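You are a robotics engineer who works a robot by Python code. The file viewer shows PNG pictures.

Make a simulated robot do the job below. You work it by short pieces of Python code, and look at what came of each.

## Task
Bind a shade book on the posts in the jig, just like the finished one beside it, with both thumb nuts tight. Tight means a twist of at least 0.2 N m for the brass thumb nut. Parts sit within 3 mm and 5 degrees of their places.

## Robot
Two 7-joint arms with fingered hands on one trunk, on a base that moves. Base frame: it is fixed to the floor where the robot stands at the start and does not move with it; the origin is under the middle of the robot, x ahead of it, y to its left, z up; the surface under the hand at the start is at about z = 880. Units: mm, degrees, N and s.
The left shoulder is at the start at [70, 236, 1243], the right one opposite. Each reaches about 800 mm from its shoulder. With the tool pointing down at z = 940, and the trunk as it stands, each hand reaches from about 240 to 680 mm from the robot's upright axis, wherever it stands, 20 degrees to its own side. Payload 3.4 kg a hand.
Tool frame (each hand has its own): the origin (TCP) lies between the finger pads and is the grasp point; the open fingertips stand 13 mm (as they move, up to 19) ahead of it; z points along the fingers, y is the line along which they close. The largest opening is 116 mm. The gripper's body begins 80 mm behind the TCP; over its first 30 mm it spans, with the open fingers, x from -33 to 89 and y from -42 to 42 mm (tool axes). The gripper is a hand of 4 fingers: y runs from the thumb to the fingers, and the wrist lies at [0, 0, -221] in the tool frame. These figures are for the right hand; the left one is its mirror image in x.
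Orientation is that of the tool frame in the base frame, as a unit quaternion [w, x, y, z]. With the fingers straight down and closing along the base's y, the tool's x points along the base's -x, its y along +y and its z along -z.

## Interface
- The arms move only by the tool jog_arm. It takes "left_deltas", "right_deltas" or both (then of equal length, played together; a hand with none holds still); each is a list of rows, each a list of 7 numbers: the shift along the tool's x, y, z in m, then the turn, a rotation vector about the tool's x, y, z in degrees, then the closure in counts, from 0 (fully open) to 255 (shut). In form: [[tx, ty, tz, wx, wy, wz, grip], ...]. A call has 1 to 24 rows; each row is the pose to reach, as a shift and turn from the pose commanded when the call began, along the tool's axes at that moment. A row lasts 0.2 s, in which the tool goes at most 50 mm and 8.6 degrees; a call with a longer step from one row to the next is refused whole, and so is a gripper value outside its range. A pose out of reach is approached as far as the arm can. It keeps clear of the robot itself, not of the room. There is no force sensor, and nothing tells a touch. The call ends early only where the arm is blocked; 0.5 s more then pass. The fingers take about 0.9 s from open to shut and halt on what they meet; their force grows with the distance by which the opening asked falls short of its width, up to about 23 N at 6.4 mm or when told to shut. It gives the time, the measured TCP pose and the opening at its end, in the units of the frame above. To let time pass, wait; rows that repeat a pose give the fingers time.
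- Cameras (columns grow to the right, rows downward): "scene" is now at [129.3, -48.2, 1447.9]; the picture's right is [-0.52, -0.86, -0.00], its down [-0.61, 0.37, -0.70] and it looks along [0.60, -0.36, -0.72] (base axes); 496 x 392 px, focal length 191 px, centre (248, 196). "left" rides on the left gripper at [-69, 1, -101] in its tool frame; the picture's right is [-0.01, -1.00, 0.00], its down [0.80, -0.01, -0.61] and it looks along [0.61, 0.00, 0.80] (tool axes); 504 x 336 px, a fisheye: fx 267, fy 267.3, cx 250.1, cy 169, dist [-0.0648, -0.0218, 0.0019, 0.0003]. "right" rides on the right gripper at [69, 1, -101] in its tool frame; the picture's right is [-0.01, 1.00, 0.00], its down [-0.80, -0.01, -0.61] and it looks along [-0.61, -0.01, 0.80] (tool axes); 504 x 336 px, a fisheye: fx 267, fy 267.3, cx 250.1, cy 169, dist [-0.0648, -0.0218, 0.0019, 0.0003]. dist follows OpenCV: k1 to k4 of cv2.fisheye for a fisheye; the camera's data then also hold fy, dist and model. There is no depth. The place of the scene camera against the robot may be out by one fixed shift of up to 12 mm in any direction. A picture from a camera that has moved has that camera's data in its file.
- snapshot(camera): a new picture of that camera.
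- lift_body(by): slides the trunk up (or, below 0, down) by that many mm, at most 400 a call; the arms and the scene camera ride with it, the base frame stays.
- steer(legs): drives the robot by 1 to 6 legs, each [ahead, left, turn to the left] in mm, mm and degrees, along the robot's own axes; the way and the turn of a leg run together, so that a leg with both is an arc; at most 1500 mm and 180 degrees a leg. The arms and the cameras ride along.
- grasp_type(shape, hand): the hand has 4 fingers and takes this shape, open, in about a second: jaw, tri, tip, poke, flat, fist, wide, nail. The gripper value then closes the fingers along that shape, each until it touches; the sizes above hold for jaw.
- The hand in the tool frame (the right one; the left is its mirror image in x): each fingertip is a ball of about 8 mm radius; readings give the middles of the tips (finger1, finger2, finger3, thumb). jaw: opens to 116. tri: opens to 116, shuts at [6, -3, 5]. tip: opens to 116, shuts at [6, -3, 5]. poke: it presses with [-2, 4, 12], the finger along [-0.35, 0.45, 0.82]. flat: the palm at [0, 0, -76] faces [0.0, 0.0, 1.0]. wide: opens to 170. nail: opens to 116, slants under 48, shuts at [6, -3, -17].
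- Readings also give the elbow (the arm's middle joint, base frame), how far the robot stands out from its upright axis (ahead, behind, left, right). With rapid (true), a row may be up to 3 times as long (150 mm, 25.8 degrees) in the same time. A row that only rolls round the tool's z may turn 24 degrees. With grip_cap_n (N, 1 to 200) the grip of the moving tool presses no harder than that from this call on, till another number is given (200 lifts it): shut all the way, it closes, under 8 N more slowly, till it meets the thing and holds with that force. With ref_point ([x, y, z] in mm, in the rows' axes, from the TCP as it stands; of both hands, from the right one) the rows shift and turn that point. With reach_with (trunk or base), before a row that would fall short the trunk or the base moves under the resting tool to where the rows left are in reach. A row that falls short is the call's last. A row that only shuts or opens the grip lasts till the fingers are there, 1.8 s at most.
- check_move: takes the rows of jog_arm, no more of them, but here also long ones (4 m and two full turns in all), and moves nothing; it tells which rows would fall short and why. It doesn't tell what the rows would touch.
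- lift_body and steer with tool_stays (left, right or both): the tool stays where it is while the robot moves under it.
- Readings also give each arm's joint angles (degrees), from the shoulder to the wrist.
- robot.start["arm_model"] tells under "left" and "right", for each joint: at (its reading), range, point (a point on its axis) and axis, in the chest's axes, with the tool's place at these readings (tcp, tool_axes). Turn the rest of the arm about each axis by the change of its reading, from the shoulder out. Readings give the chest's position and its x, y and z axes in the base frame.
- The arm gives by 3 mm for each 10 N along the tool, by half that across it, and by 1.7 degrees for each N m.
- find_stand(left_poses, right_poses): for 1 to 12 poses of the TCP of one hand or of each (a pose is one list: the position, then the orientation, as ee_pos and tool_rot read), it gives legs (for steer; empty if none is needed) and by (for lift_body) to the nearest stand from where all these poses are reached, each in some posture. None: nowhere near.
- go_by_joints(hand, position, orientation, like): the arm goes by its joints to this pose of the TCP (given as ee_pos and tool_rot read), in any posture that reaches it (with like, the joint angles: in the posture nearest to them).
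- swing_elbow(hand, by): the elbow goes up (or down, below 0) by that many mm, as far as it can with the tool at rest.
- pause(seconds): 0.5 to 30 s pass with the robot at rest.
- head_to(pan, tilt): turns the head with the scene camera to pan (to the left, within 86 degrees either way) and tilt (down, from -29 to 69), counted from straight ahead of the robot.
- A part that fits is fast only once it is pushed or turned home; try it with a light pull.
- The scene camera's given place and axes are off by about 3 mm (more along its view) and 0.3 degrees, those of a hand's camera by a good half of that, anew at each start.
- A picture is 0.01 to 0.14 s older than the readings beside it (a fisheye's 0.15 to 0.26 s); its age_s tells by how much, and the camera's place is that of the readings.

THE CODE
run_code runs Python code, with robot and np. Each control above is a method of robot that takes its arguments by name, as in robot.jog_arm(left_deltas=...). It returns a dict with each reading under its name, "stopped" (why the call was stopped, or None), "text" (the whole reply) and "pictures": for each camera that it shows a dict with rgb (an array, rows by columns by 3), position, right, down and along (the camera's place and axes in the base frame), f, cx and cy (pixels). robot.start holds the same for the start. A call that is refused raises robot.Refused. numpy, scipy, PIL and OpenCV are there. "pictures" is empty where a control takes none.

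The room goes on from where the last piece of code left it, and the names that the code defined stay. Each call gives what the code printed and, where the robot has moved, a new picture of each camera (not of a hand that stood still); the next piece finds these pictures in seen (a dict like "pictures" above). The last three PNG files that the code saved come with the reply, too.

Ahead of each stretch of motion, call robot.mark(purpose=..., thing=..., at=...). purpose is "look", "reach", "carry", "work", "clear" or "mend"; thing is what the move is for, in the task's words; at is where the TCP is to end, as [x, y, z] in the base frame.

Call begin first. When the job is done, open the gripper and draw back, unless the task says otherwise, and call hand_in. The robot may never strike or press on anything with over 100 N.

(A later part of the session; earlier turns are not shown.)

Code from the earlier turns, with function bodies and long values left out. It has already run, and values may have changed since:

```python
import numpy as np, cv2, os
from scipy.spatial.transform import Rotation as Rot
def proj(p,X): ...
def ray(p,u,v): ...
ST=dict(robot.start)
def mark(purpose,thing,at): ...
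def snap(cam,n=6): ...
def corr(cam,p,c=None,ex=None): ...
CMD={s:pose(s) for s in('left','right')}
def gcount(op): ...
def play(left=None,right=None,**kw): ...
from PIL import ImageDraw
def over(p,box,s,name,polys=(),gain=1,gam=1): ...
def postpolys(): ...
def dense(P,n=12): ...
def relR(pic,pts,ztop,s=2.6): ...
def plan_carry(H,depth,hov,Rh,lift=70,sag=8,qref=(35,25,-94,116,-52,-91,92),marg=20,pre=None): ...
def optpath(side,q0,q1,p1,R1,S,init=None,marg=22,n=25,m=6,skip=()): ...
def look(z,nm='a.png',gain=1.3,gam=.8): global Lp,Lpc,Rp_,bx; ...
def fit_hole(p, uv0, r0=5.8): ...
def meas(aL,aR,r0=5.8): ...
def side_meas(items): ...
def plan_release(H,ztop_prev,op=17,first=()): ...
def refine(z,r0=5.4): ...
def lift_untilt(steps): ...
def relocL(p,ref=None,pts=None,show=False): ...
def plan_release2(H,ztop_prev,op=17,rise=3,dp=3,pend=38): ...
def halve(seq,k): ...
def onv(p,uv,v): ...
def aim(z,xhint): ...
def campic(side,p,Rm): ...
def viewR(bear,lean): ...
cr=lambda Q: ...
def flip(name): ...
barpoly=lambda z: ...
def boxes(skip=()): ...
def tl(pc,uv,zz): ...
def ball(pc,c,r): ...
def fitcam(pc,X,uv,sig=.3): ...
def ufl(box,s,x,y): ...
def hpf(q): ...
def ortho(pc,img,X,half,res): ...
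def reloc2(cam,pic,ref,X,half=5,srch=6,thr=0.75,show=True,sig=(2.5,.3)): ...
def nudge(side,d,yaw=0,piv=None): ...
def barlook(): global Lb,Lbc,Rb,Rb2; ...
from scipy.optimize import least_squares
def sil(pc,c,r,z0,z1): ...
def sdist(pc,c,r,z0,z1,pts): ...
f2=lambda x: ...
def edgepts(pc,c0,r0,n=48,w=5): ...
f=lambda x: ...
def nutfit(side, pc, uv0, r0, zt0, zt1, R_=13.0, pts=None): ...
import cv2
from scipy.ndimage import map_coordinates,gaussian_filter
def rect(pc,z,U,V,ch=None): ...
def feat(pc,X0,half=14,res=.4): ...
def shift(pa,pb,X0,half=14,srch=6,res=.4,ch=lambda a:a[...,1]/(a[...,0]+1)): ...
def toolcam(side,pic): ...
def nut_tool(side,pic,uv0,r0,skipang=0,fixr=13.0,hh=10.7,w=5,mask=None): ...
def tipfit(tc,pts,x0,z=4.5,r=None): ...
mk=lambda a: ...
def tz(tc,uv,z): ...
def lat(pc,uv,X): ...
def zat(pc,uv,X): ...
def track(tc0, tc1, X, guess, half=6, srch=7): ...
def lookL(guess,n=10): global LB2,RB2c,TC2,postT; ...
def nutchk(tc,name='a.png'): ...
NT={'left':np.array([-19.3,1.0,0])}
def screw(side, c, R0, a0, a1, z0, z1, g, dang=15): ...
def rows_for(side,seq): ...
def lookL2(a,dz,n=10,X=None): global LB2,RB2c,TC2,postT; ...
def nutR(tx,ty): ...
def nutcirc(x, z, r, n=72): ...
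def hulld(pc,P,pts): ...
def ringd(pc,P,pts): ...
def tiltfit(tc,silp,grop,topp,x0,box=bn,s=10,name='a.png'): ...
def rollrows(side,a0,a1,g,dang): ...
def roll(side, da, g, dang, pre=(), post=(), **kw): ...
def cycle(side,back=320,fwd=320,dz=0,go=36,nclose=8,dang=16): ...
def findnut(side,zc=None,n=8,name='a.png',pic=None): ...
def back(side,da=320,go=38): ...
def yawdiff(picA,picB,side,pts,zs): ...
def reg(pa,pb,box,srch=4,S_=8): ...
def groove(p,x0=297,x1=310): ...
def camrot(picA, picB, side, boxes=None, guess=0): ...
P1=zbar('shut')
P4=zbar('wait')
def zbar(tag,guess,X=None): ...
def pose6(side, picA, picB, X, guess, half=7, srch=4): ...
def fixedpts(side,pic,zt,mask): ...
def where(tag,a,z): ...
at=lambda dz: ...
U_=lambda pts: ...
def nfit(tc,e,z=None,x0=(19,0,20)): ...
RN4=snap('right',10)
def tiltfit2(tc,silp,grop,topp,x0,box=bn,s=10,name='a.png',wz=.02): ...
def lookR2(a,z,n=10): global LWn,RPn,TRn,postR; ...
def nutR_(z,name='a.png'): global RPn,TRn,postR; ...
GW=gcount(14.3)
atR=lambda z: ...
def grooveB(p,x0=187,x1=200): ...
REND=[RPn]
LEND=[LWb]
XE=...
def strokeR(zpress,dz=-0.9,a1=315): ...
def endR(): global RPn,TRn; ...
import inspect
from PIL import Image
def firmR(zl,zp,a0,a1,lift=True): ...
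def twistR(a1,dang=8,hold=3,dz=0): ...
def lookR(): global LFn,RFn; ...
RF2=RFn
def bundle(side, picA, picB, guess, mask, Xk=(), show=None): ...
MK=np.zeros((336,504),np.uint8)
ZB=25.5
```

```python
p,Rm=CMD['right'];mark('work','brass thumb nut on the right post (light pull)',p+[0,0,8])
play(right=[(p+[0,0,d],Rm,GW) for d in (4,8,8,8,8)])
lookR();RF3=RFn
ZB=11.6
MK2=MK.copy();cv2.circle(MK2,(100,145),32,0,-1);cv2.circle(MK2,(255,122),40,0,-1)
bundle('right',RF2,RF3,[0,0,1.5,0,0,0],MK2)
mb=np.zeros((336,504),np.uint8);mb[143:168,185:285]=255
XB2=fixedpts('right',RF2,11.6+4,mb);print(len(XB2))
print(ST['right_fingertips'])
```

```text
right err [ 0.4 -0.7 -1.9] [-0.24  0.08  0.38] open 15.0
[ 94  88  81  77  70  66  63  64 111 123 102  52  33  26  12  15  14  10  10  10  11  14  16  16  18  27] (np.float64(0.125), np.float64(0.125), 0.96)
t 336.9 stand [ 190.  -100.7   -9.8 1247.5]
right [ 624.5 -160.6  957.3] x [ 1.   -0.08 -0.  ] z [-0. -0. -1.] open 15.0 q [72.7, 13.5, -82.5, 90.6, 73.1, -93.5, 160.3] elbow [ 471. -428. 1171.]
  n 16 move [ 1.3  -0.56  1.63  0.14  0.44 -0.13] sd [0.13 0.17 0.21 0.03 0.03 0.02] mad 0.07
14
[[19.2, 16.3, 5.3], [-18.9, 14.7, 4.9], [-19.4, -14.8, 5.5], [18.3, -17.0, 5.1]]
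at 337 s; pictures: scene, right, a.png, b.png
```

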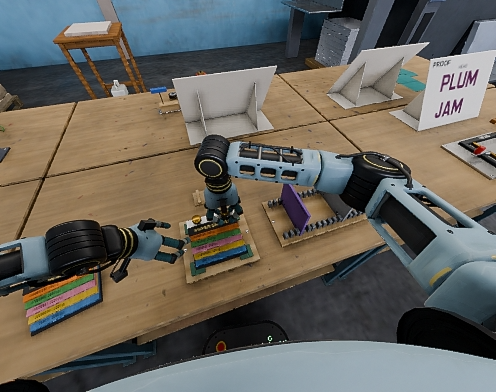

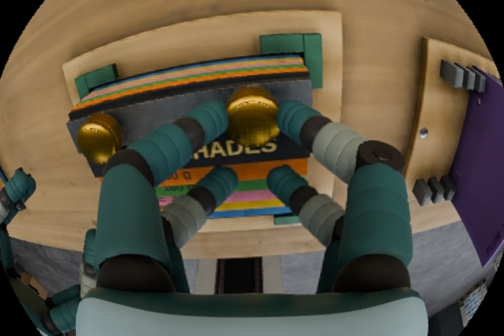

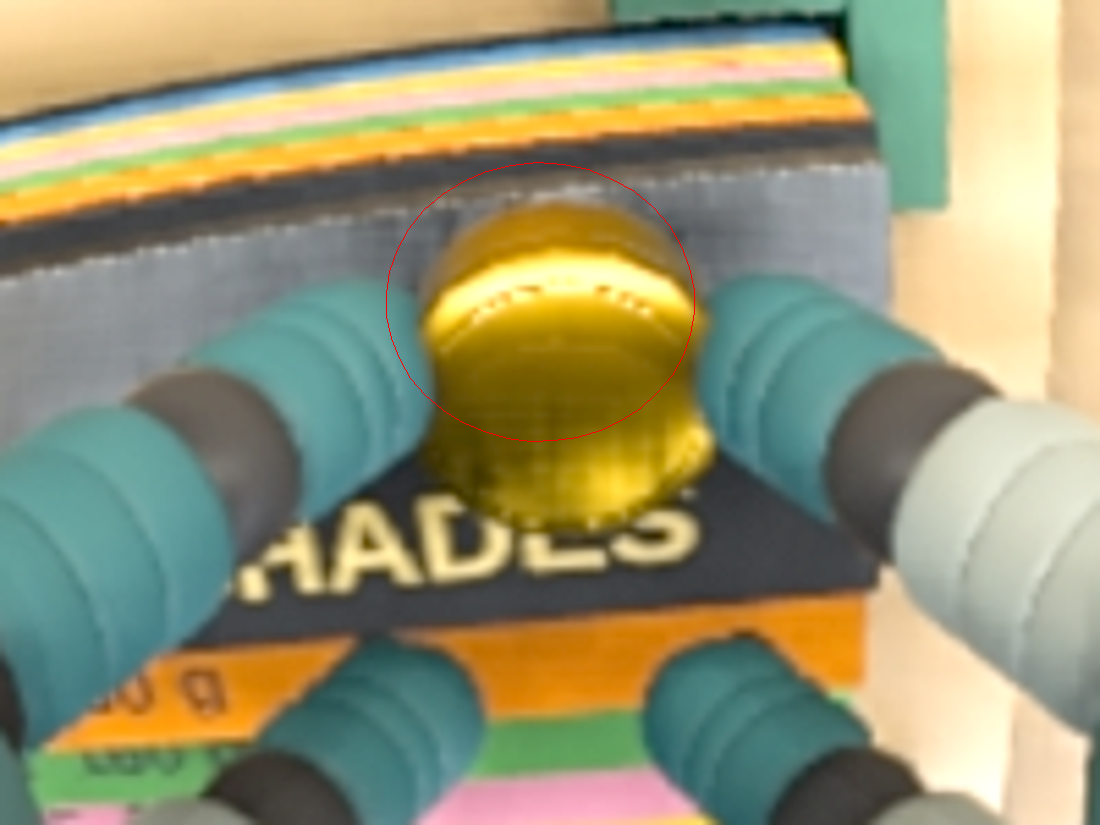

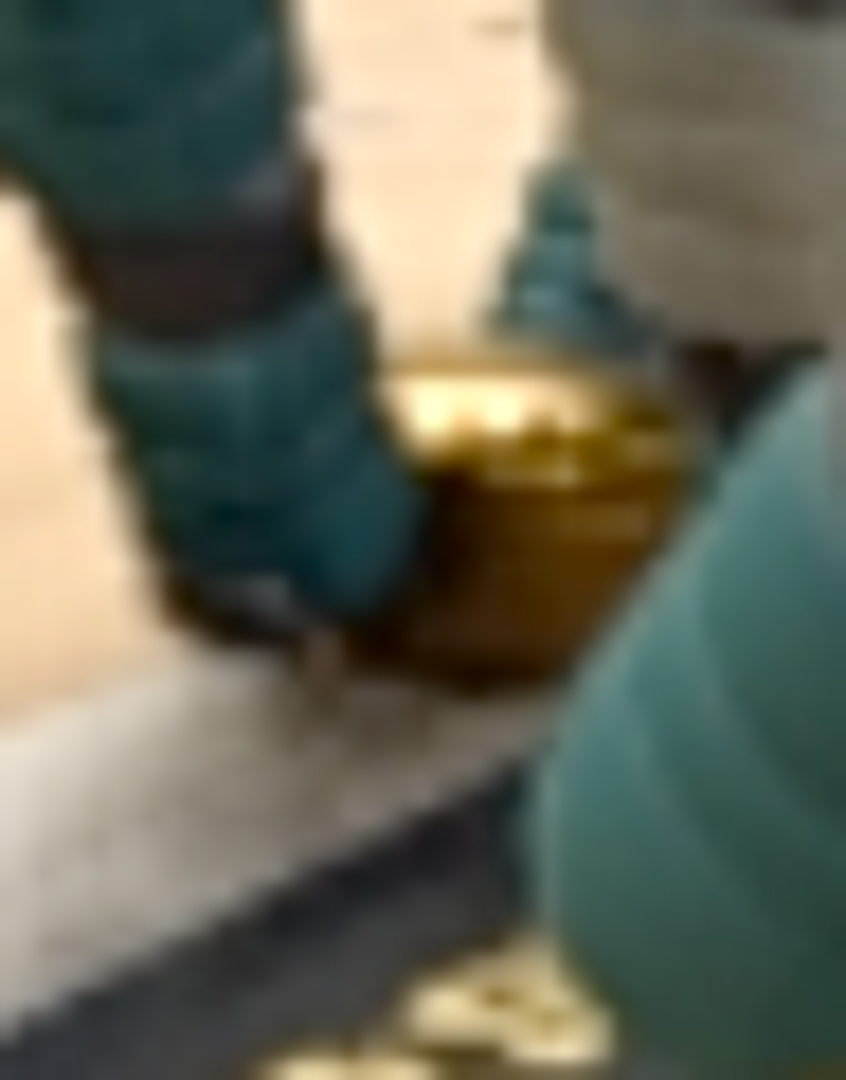

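```python
ZB=11.6
bundle('right',RF2,RF3,[1.3,0,4.5,0,0,0],MK2)
XB2=fixedpts('right',RF2,11.6+4,mb)+[tz(toolcam('right',RF2),p,z) for p,z in [((313,84),11.6),((313,164),15.6),((67,128),11.6)]]
mj=np.zeros((336,504),np.uint8);mj[30:100,255:335]=255;mj[60:105,60:125]=255
pose6('right',RF2,RF3,np.array(XB2),[1.3,0,4.5,0,0,0])
ZB=25.2;bundle('right',REND[4],RF3,[-.5,-.5,-9,0,0,0],MK)
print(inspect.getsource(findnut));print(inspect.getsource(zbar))
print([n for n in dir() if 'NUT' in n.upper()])
```

```text
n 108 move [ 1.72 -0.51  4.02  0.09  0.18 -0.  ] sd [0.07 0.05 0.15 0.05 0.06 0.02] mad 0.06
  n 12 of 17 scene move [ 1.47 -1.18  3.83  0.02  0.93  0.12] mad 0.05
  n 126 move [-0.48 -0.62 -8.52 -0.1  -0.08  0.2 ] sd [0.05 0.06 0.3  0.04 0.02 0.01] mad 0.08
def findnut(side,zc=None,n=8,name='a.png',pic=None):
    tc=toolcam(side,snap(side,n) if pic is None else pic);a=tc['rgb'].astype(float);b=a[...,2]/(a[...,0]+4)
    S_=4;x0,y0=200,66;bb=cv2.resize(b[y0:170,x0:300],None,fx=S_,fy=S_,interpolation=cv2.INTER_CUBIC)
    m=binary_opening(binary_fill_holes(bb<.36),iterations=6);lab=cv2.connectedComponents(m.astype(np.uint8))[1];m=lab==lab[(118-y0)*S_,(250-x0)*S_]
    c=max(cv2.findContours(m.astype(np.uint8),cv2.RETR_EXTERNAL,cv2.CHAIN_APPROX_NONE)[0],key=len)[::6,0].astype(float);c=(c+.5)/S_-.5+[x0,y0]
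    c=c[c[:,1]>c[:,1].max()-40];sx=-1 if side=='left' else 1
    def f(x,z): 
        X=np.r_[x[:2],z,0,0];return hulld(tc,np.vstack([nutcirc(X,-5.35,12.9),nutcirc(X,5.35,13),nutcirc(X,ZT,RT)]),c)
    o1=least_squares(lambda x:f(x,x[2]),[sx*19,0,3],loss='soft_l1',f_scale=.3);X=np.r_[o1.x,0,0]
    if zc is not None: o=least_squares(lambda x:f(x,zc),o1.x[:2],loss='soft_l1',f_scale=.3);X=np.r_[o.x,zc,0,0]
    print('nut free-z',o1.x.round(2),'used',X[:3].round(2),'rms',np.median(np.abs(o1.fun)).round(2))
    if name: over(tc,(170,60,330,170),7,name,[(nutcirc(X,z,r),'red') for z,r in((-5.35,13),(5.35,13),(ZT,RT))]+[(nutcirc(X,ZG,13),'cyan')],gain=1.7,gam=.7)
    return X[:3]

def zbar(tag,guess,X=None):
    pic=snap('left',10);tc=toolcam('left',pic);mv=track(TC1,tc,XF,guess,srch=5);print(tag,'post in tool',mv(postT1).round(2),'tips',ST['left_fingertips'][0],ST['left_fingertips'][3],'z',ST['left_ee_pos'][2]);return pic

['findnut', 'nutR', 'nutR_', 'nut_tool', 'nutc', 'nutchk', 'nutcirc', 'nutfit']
at 337 s; pictures: none, as the robot has not moved
```

```python
bx=(170,70,340,170)
ims=[]
for side,p in (('left',P1),('left',P4),('right',RN4),('right',RF2)):
    try: ims.append(over(toolcam(side,p),bx,5,None,gain=1.8,gam=.7))
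    except Exception as e: print(e)
W=Image.new('RGB',(1700,1000))
for i,im in enumerate(ims): W.paste(im,((i%2)*850,(i//2)*500))
W.save('a.png')
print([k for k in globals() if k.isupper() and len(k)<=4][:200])
```

```text
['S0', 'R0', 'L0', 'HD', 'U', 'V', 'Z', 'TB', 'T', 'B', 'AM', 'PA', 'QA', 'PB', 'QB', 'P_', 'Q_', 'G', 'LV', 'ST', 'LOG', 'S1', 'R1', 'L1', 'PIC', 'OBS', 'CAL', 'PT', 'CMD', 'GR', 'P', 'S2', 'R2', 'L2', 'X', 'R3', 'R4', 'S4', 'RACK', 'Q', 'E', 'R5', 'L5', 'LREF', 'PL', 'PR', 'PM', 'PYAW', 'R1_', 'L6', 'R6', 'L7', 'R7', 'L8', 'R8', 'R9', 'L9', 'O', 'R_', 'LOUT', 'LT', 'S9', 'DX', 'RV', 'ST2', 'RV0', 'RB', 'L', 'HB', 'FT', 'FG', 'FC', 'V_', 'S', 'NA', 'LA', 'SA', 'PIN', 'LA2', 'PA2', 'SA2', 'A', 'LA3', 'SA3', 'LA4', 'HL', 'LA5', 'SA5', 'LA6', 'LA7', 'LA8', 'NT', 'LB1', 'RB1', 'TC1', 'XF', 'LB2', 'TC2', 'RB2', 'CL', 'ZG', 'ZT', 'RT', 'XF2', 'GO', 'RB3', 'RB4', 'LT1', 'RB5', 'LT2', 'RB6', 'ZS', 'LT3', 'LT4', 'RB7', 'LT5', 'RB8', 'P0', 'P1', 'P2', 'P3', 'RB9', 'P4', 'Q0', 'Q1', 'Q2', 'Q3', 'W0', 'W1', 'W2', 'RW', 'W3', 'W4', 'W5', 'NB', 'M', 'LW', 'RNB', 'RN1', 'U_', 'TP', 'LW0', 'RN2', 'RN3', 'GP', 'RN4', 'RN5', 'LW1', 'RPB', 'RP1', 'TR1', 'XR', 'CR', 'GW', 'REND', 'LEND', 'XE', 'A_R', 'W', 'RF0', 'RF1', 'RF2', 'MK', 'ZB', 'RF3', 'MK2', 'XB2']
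at 337 s; pictures: a.png
```

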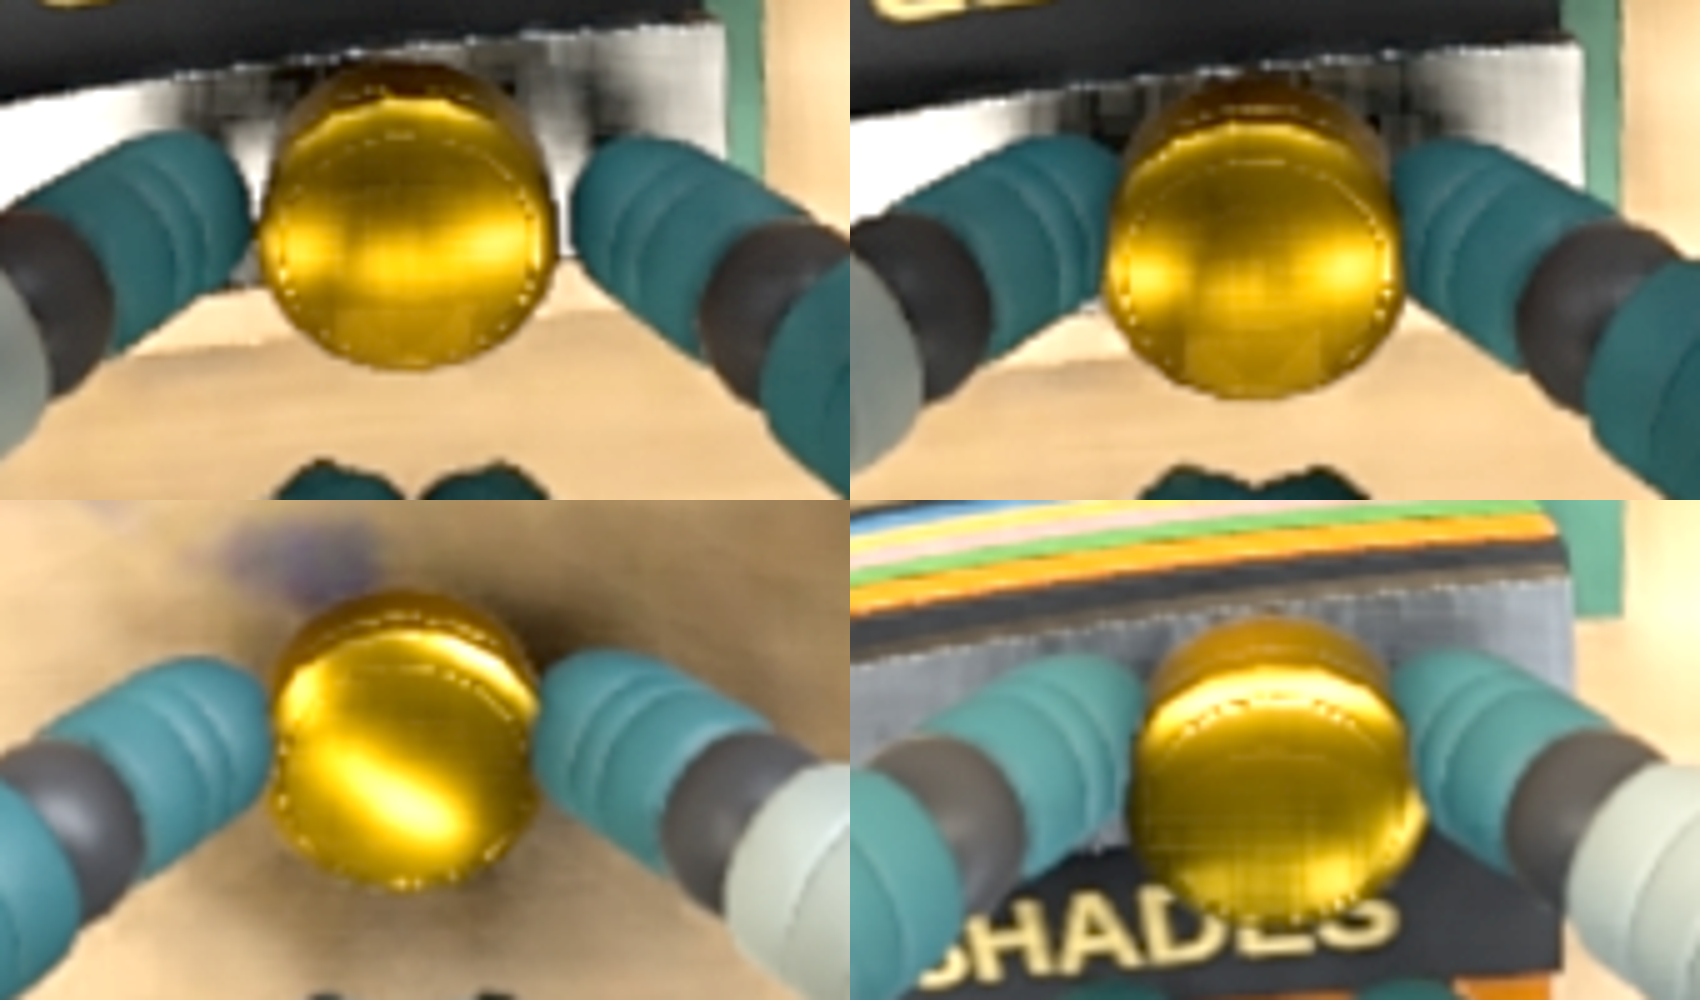

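```python
p,Rm=CMD['right'];at=lambda z:np.r_[p[:2],z];mark('work','brass thumb nut on the right post (test of the grip)',at(948))
PUSH=[]
for z0_,z1_ in((959.2,952),(952,948)):
    play(right=[(at((z0_+z1_)/2),Rm,GW)]+[(at(z1_),Rm,GW)]*3)
    pic=snap('right',10);PUSH.append((z1_,pic,ST['right_ee_pos'][2]));print(z1_,ST['right_ee_pos'][2],ST['right_fingertips'][0],ST['right_fingertips'][3])
    ZB=15.5;bundle('right',RF2,pic,[0,0,ST['right_ee_pos'][2]-952.5,0,0,0],MK2)
    if ST['right_ee_pos'][2]<952: break
lookR()
```

```text
right err [ 4.8 -0.9  1.8] [-0.05 -0.47  0.38] open 15.0
952 953.8 [19.2, 16.3, 5.3] [18.4, -15.9, 4.8]
  n 42 move [-2.46 -0.37  2.62  0.1  -0.55  0.16] sd [0.19 0.23 0.31 0.02 0.05 0.03] mad 0.07
right err [2.2 0.2 6.1] [-0.15 -0.6   0.27] open 15.4
948 954.1 [19.2, 16.3, 5.3] [18.8, -17.4, 4.6]
  n 108 move [ 0.18 -0.12 -0.48  0.   -0.26  0.02] sd [0.06 0.06 0.07 0.01 0.01 0.01] mad 0.14
[ 85  78  73  70  72  70  65  63 109 127 114  62  30  16   8  14  13   8   8   8   9  11  13  14  16  21] (np.float64(0.125), np.float64(-0.0), 0.95)
t 341.8 stand [ 190.  -100.7   -9.8 1247.5]
right [ 626.3 -159.7  954.1] x [ 1.   -0.08  0.01] z [ 0.01 -0.   -1.  ] open 15.4 q [72.2, 13.6, -82.7, 90.5, 72.1, -92.7, 160.1] elbow [ 467. -427. 1170.]
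at 346 s; pictures: scene, right, a.png, b.png
```

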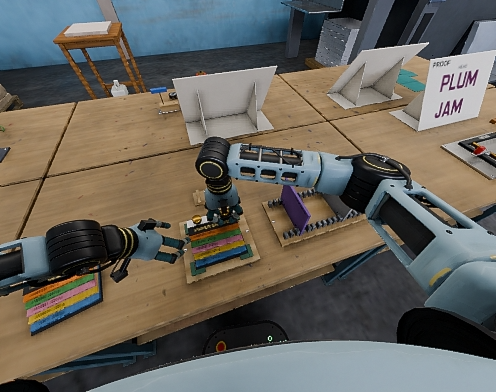

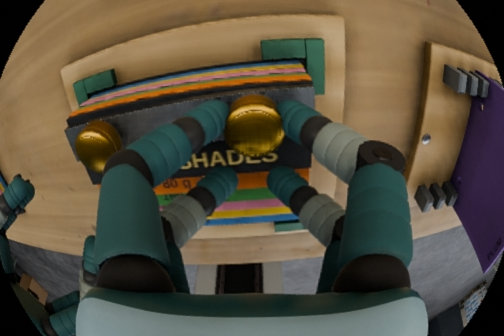

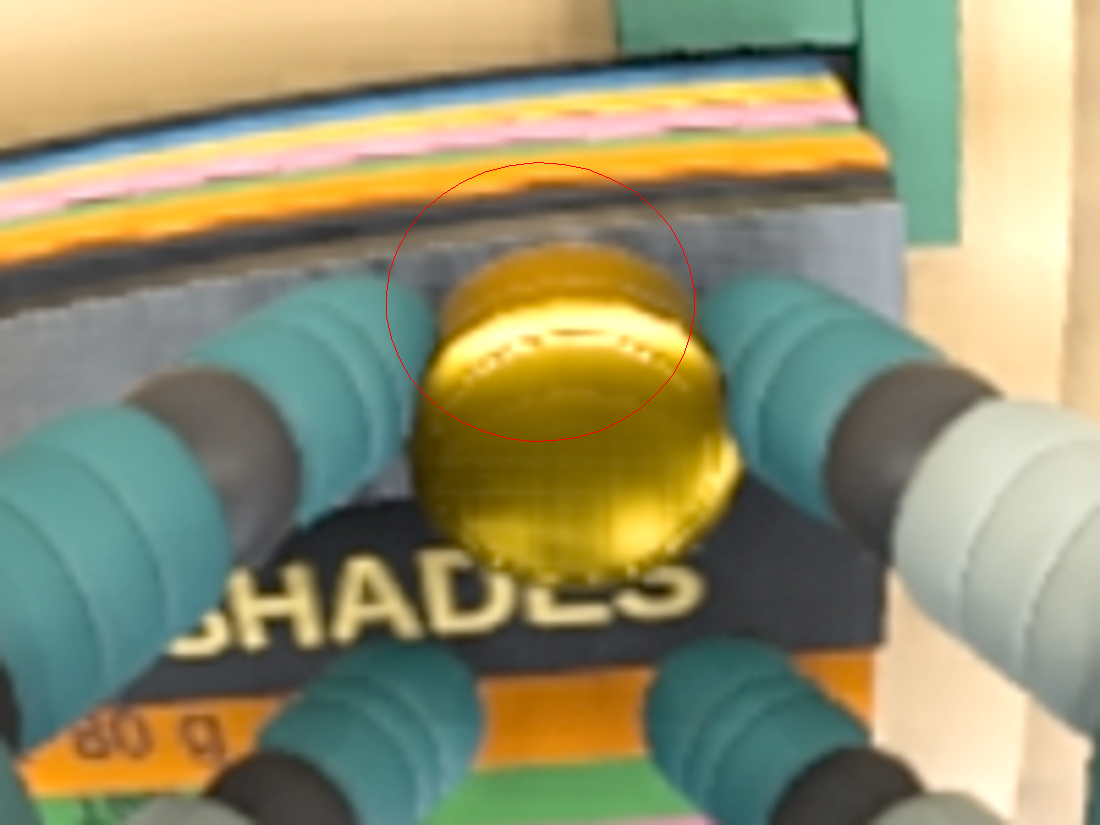

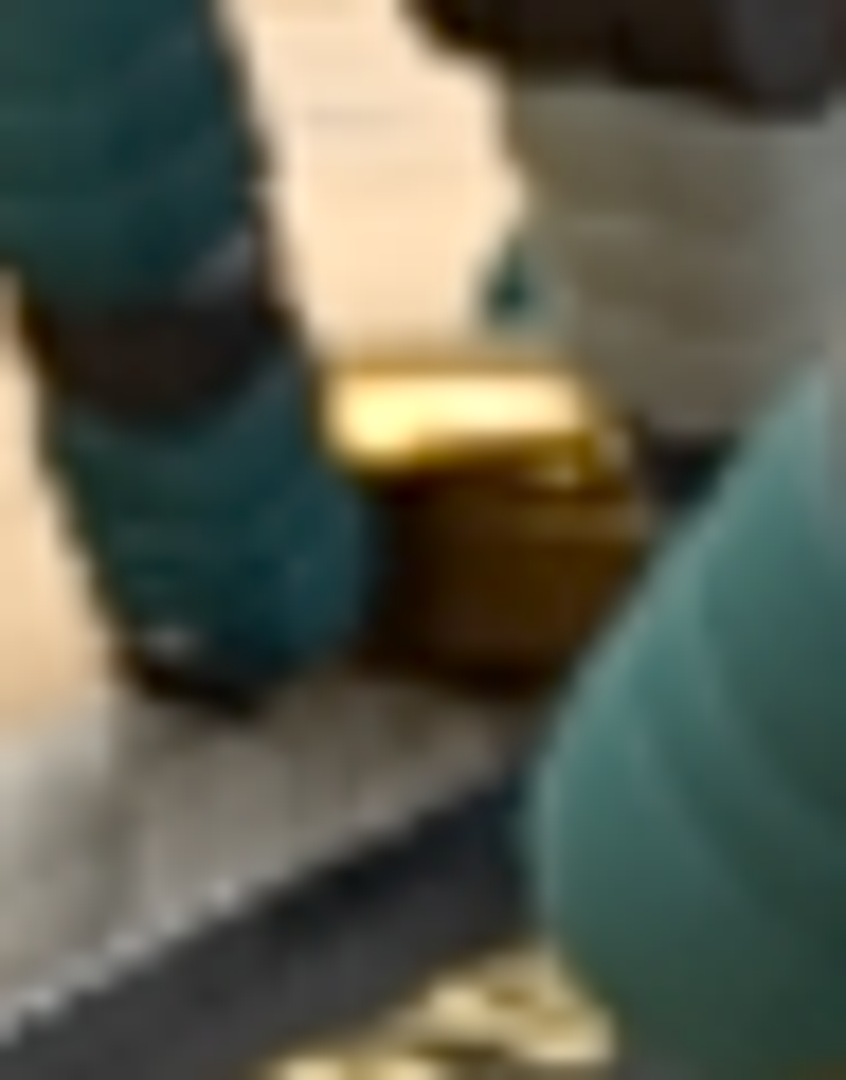

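```python
ZB=13
for g_ in ([0,0,0,0,0,0],[0,0,1.2,0,0,0]): bundle('right',RF2,PUSH[0][1],g_,MK2)
XB2=np.array(fixedpts('right',RF2,13+4,mb)+[tz(toolcam('right',RF2),p,z) for p,z in [((313,84),13),((313,164),17),((67,128),13),((263,39),55),((323,37),55),((323,93),55),((76,88),55),((344,16),63),((62,67),63),((427,42),63),((427,138),63)]])
for pic in (PUSH[0][1],PUSH[1][1]): pose6('right',RF2,pic,XB2,[0,0,0,0,0,0])
pose6('right',RF2,RF3,XB2,[1.5,-.5,4,0,0,0])
ims=[over(toolcam('right',p),bx,5,None,gain=1.8,gam=.7) for p in (RF2,RF3,PUSH[0][1],PUSH[1][1])]
W=Image.new('RGB',(1700,1000))
for i,im in enumerate(ims): W.paste(im,((i%2)*850,(i//2)*500))
W.save('a.png')
```

```text
n 44 move [-1.75 -1.04 -0.02 -0.16  0.03 -0.09] sd [0.11 0.13 0.08 0.03 0.04 0.02] mad 0.08
  n 43 move [-2.7  -0.29  2.12  0.06 -0.42  0.21] sd [0.25 0.29 0.24 0.02 0.03 0.02] mad 0.07
  n 25 of 25 scene move [-2.46 -1.57 -0.36 -0.35  0.17  0.2 ] mad 0.1
  n 25 of 25 scene move [-0.36 -0.66 -0.83 -0.24 -0.06  0.05] mad 0.11
  n 20 of 25 scene move [ 1.59 -1.32  4.07 -0.11  0.54 -0.02] mad 0.07
at 346 s; pictures: a.png
```

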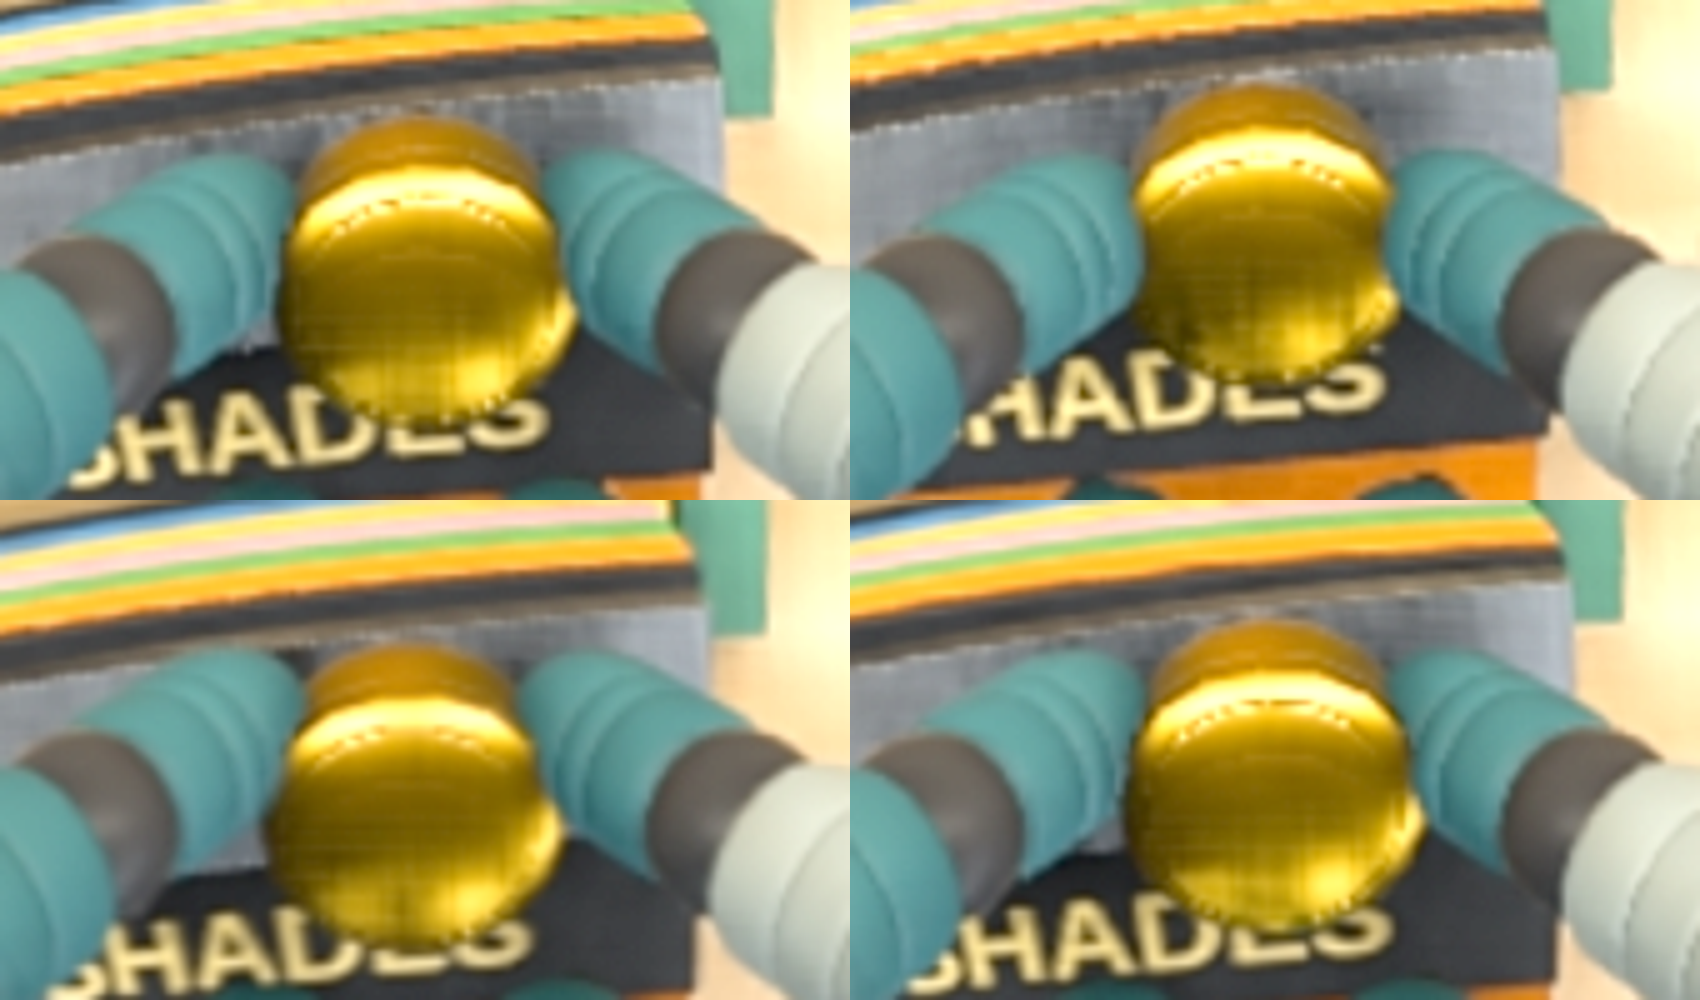

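```python
import time
def t_now():
    r=robot.snapshot(camera='right');return r
r=robot.snapshot(camera='right');print(r.keys(),r.get('text')[:200])
Rn=snap('right',10);Ln=corr('left',snap('left',14))
bx2=(60,40,340,130)
ims=[over(toolcam('right',p),bx2,5,None,gain=1.6,gam=.8) for p in (REND[4],RF2,RF3,Rn)]
W=Image.new('RGB',(1400,1800))
for i,im in enumerate(ims): W.paste(im,(0,i*450))
W.save('a.png')
bl=(120,90,310,215)
ims=[over(p,bl,6,None,gain=1.6,gam=.8).rotate(180) for p in (LEND[4],Ln)]
W=Image.new('RGB',(1140,1500))
for i,im in enumerate(ims): W.paste(im,(0,i*750))
W.save('b.png')
```

```text
dict_keys(['stopped', 'text', 'taken', 'pictures']) taken
at 349 s; pictures: a.png, b.png
```

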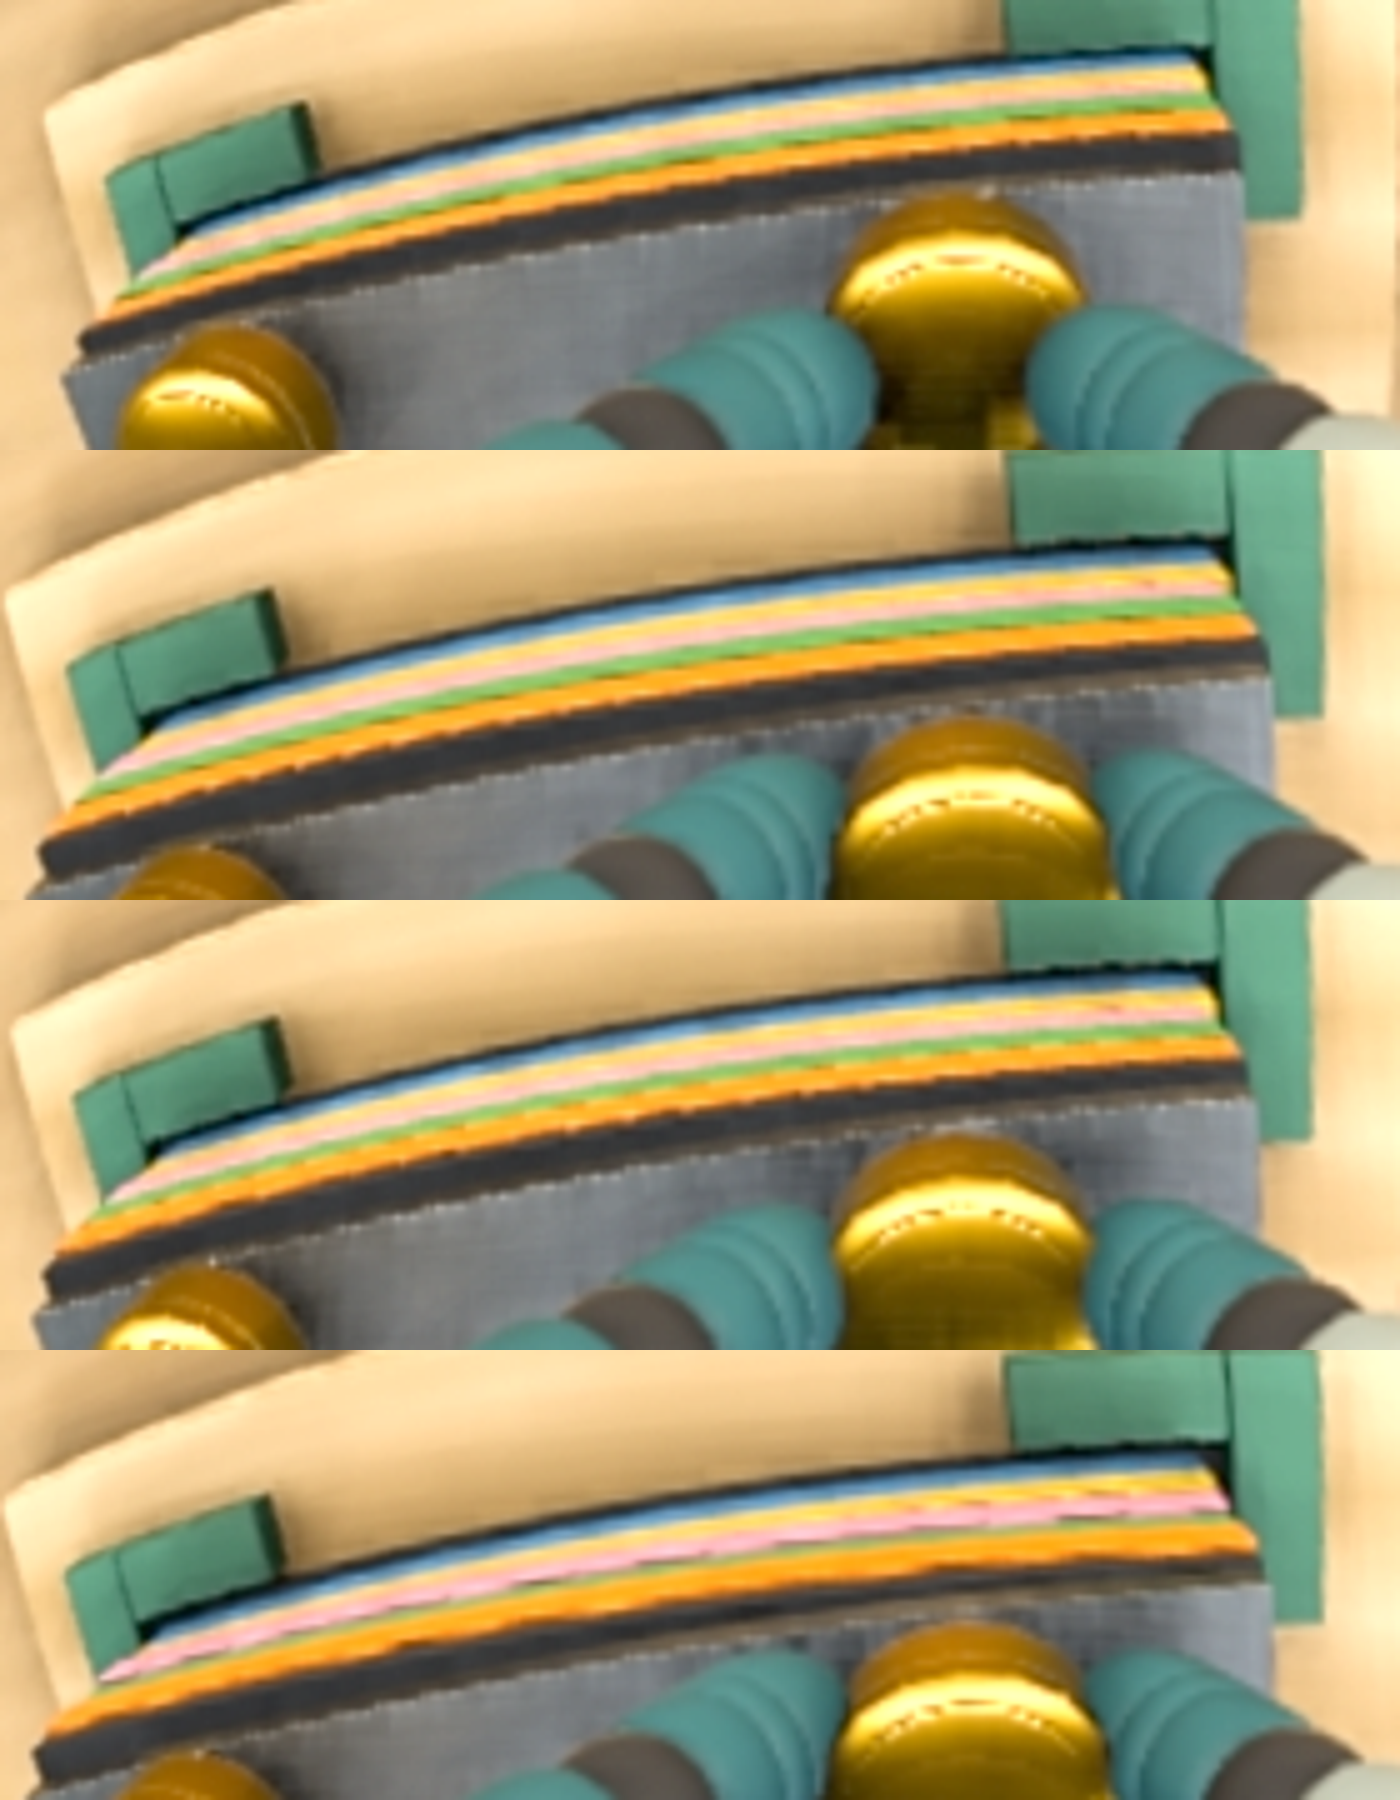

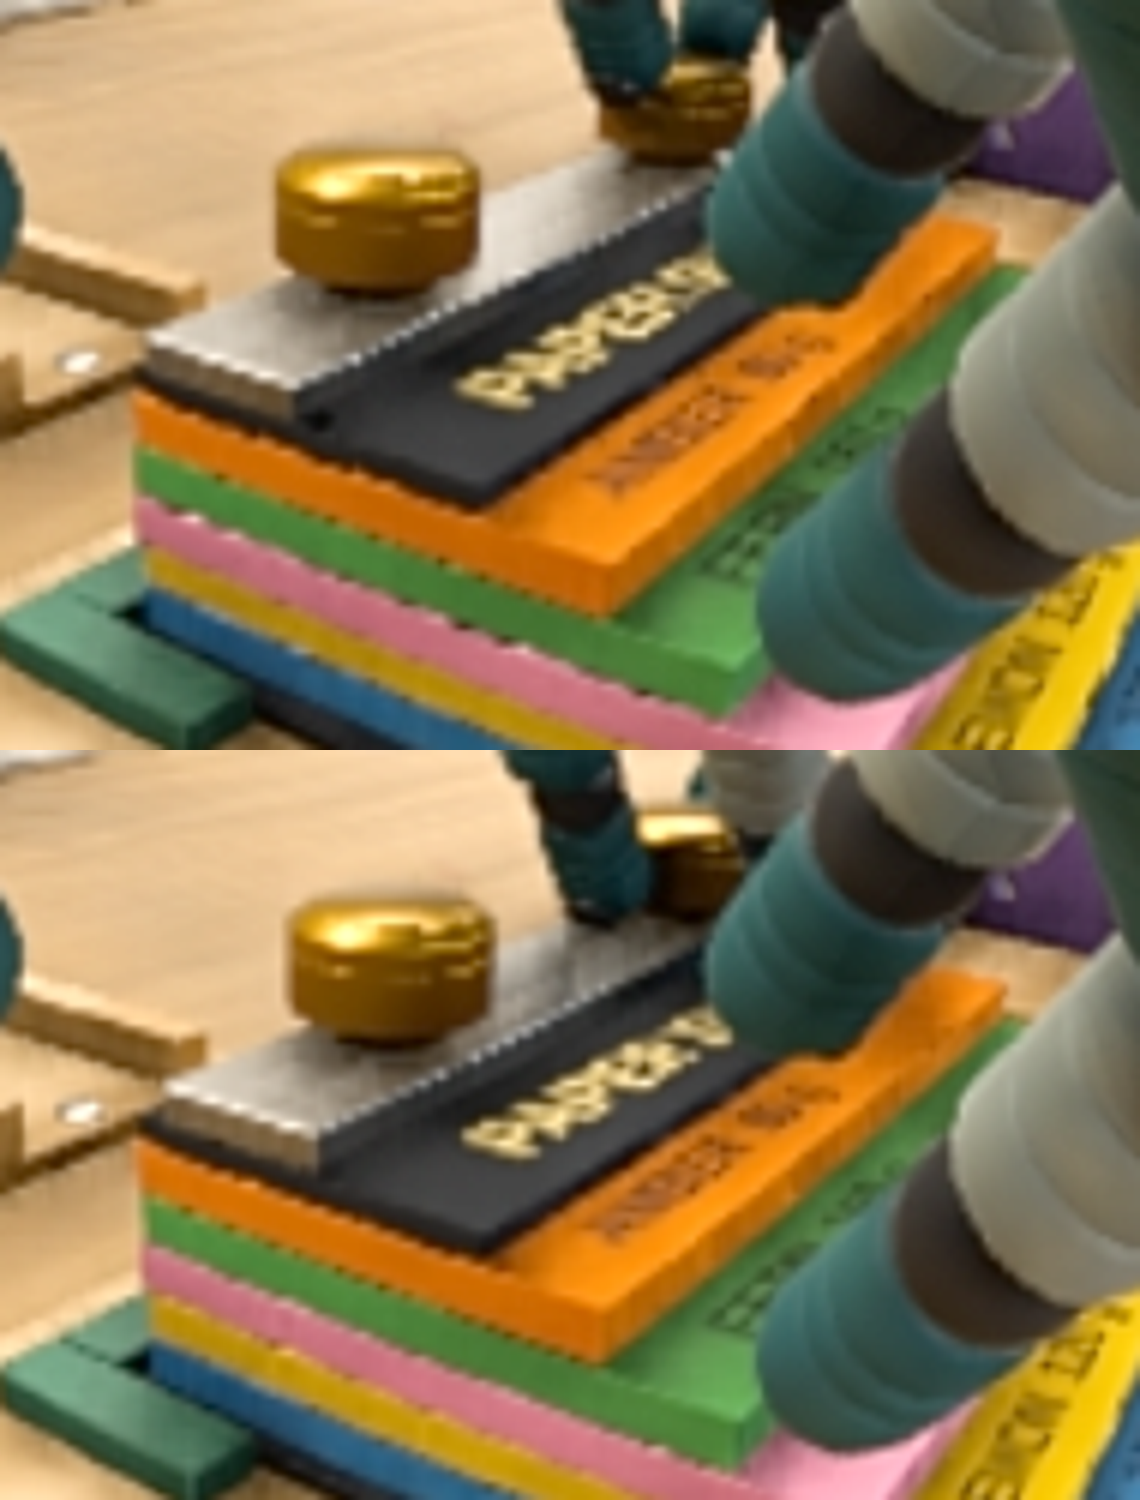

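```python
p,Rm=CMD['right'];at=lambda z:np.r_[p[:2],z];mark('clear','brass thumb nut on the right post',at(976))
G36=gcount(36)
play(right=[(at(953),Rm,gcount(22)),(at(957),Rm,G36),(at(960),Rm,G36),(at(968),Rm,G36),(at(976),Rm,G36)]+[(at(976),Rm,G36)]*3)
lookR();RF4=RFn;LF4=LFn
ims=[over(p,bl,6,None,gain=1.6,gam=.8).rotate(180) for p in (LEND[4],LFn)]
W=Image.new('RGB',(1140,1500))
for i,im in enumerate(ims): W.paste(im,(0,i*750))
W.save('c.png')
```

```text
right err [-0.1 -0.  -1.4] [-0.21 -0.15  0.27] open 35.8
[137 136 133 129 122 111  96  85 122 122  90  61  36  21  18  26  25  17  17  18  19  21  21  18  23  44] (np.float64(-0.25), np.float64(0.375), 0.94)
t 351.2 stand [ 190.  -100.7   -9.8 1247.7]
right [ 624.  -160.   974.6] x [ 1.   -0.08  0.  ] z [ 0. -0. -1.] open 35.8 q [74.8, 13.8, -81.8, 91.3, 75.1, -94.7, 160.7] elbow [ 475. -425. 1180.]
at 351 s; pictures: scene, right, a.png, b.png, c.png
```

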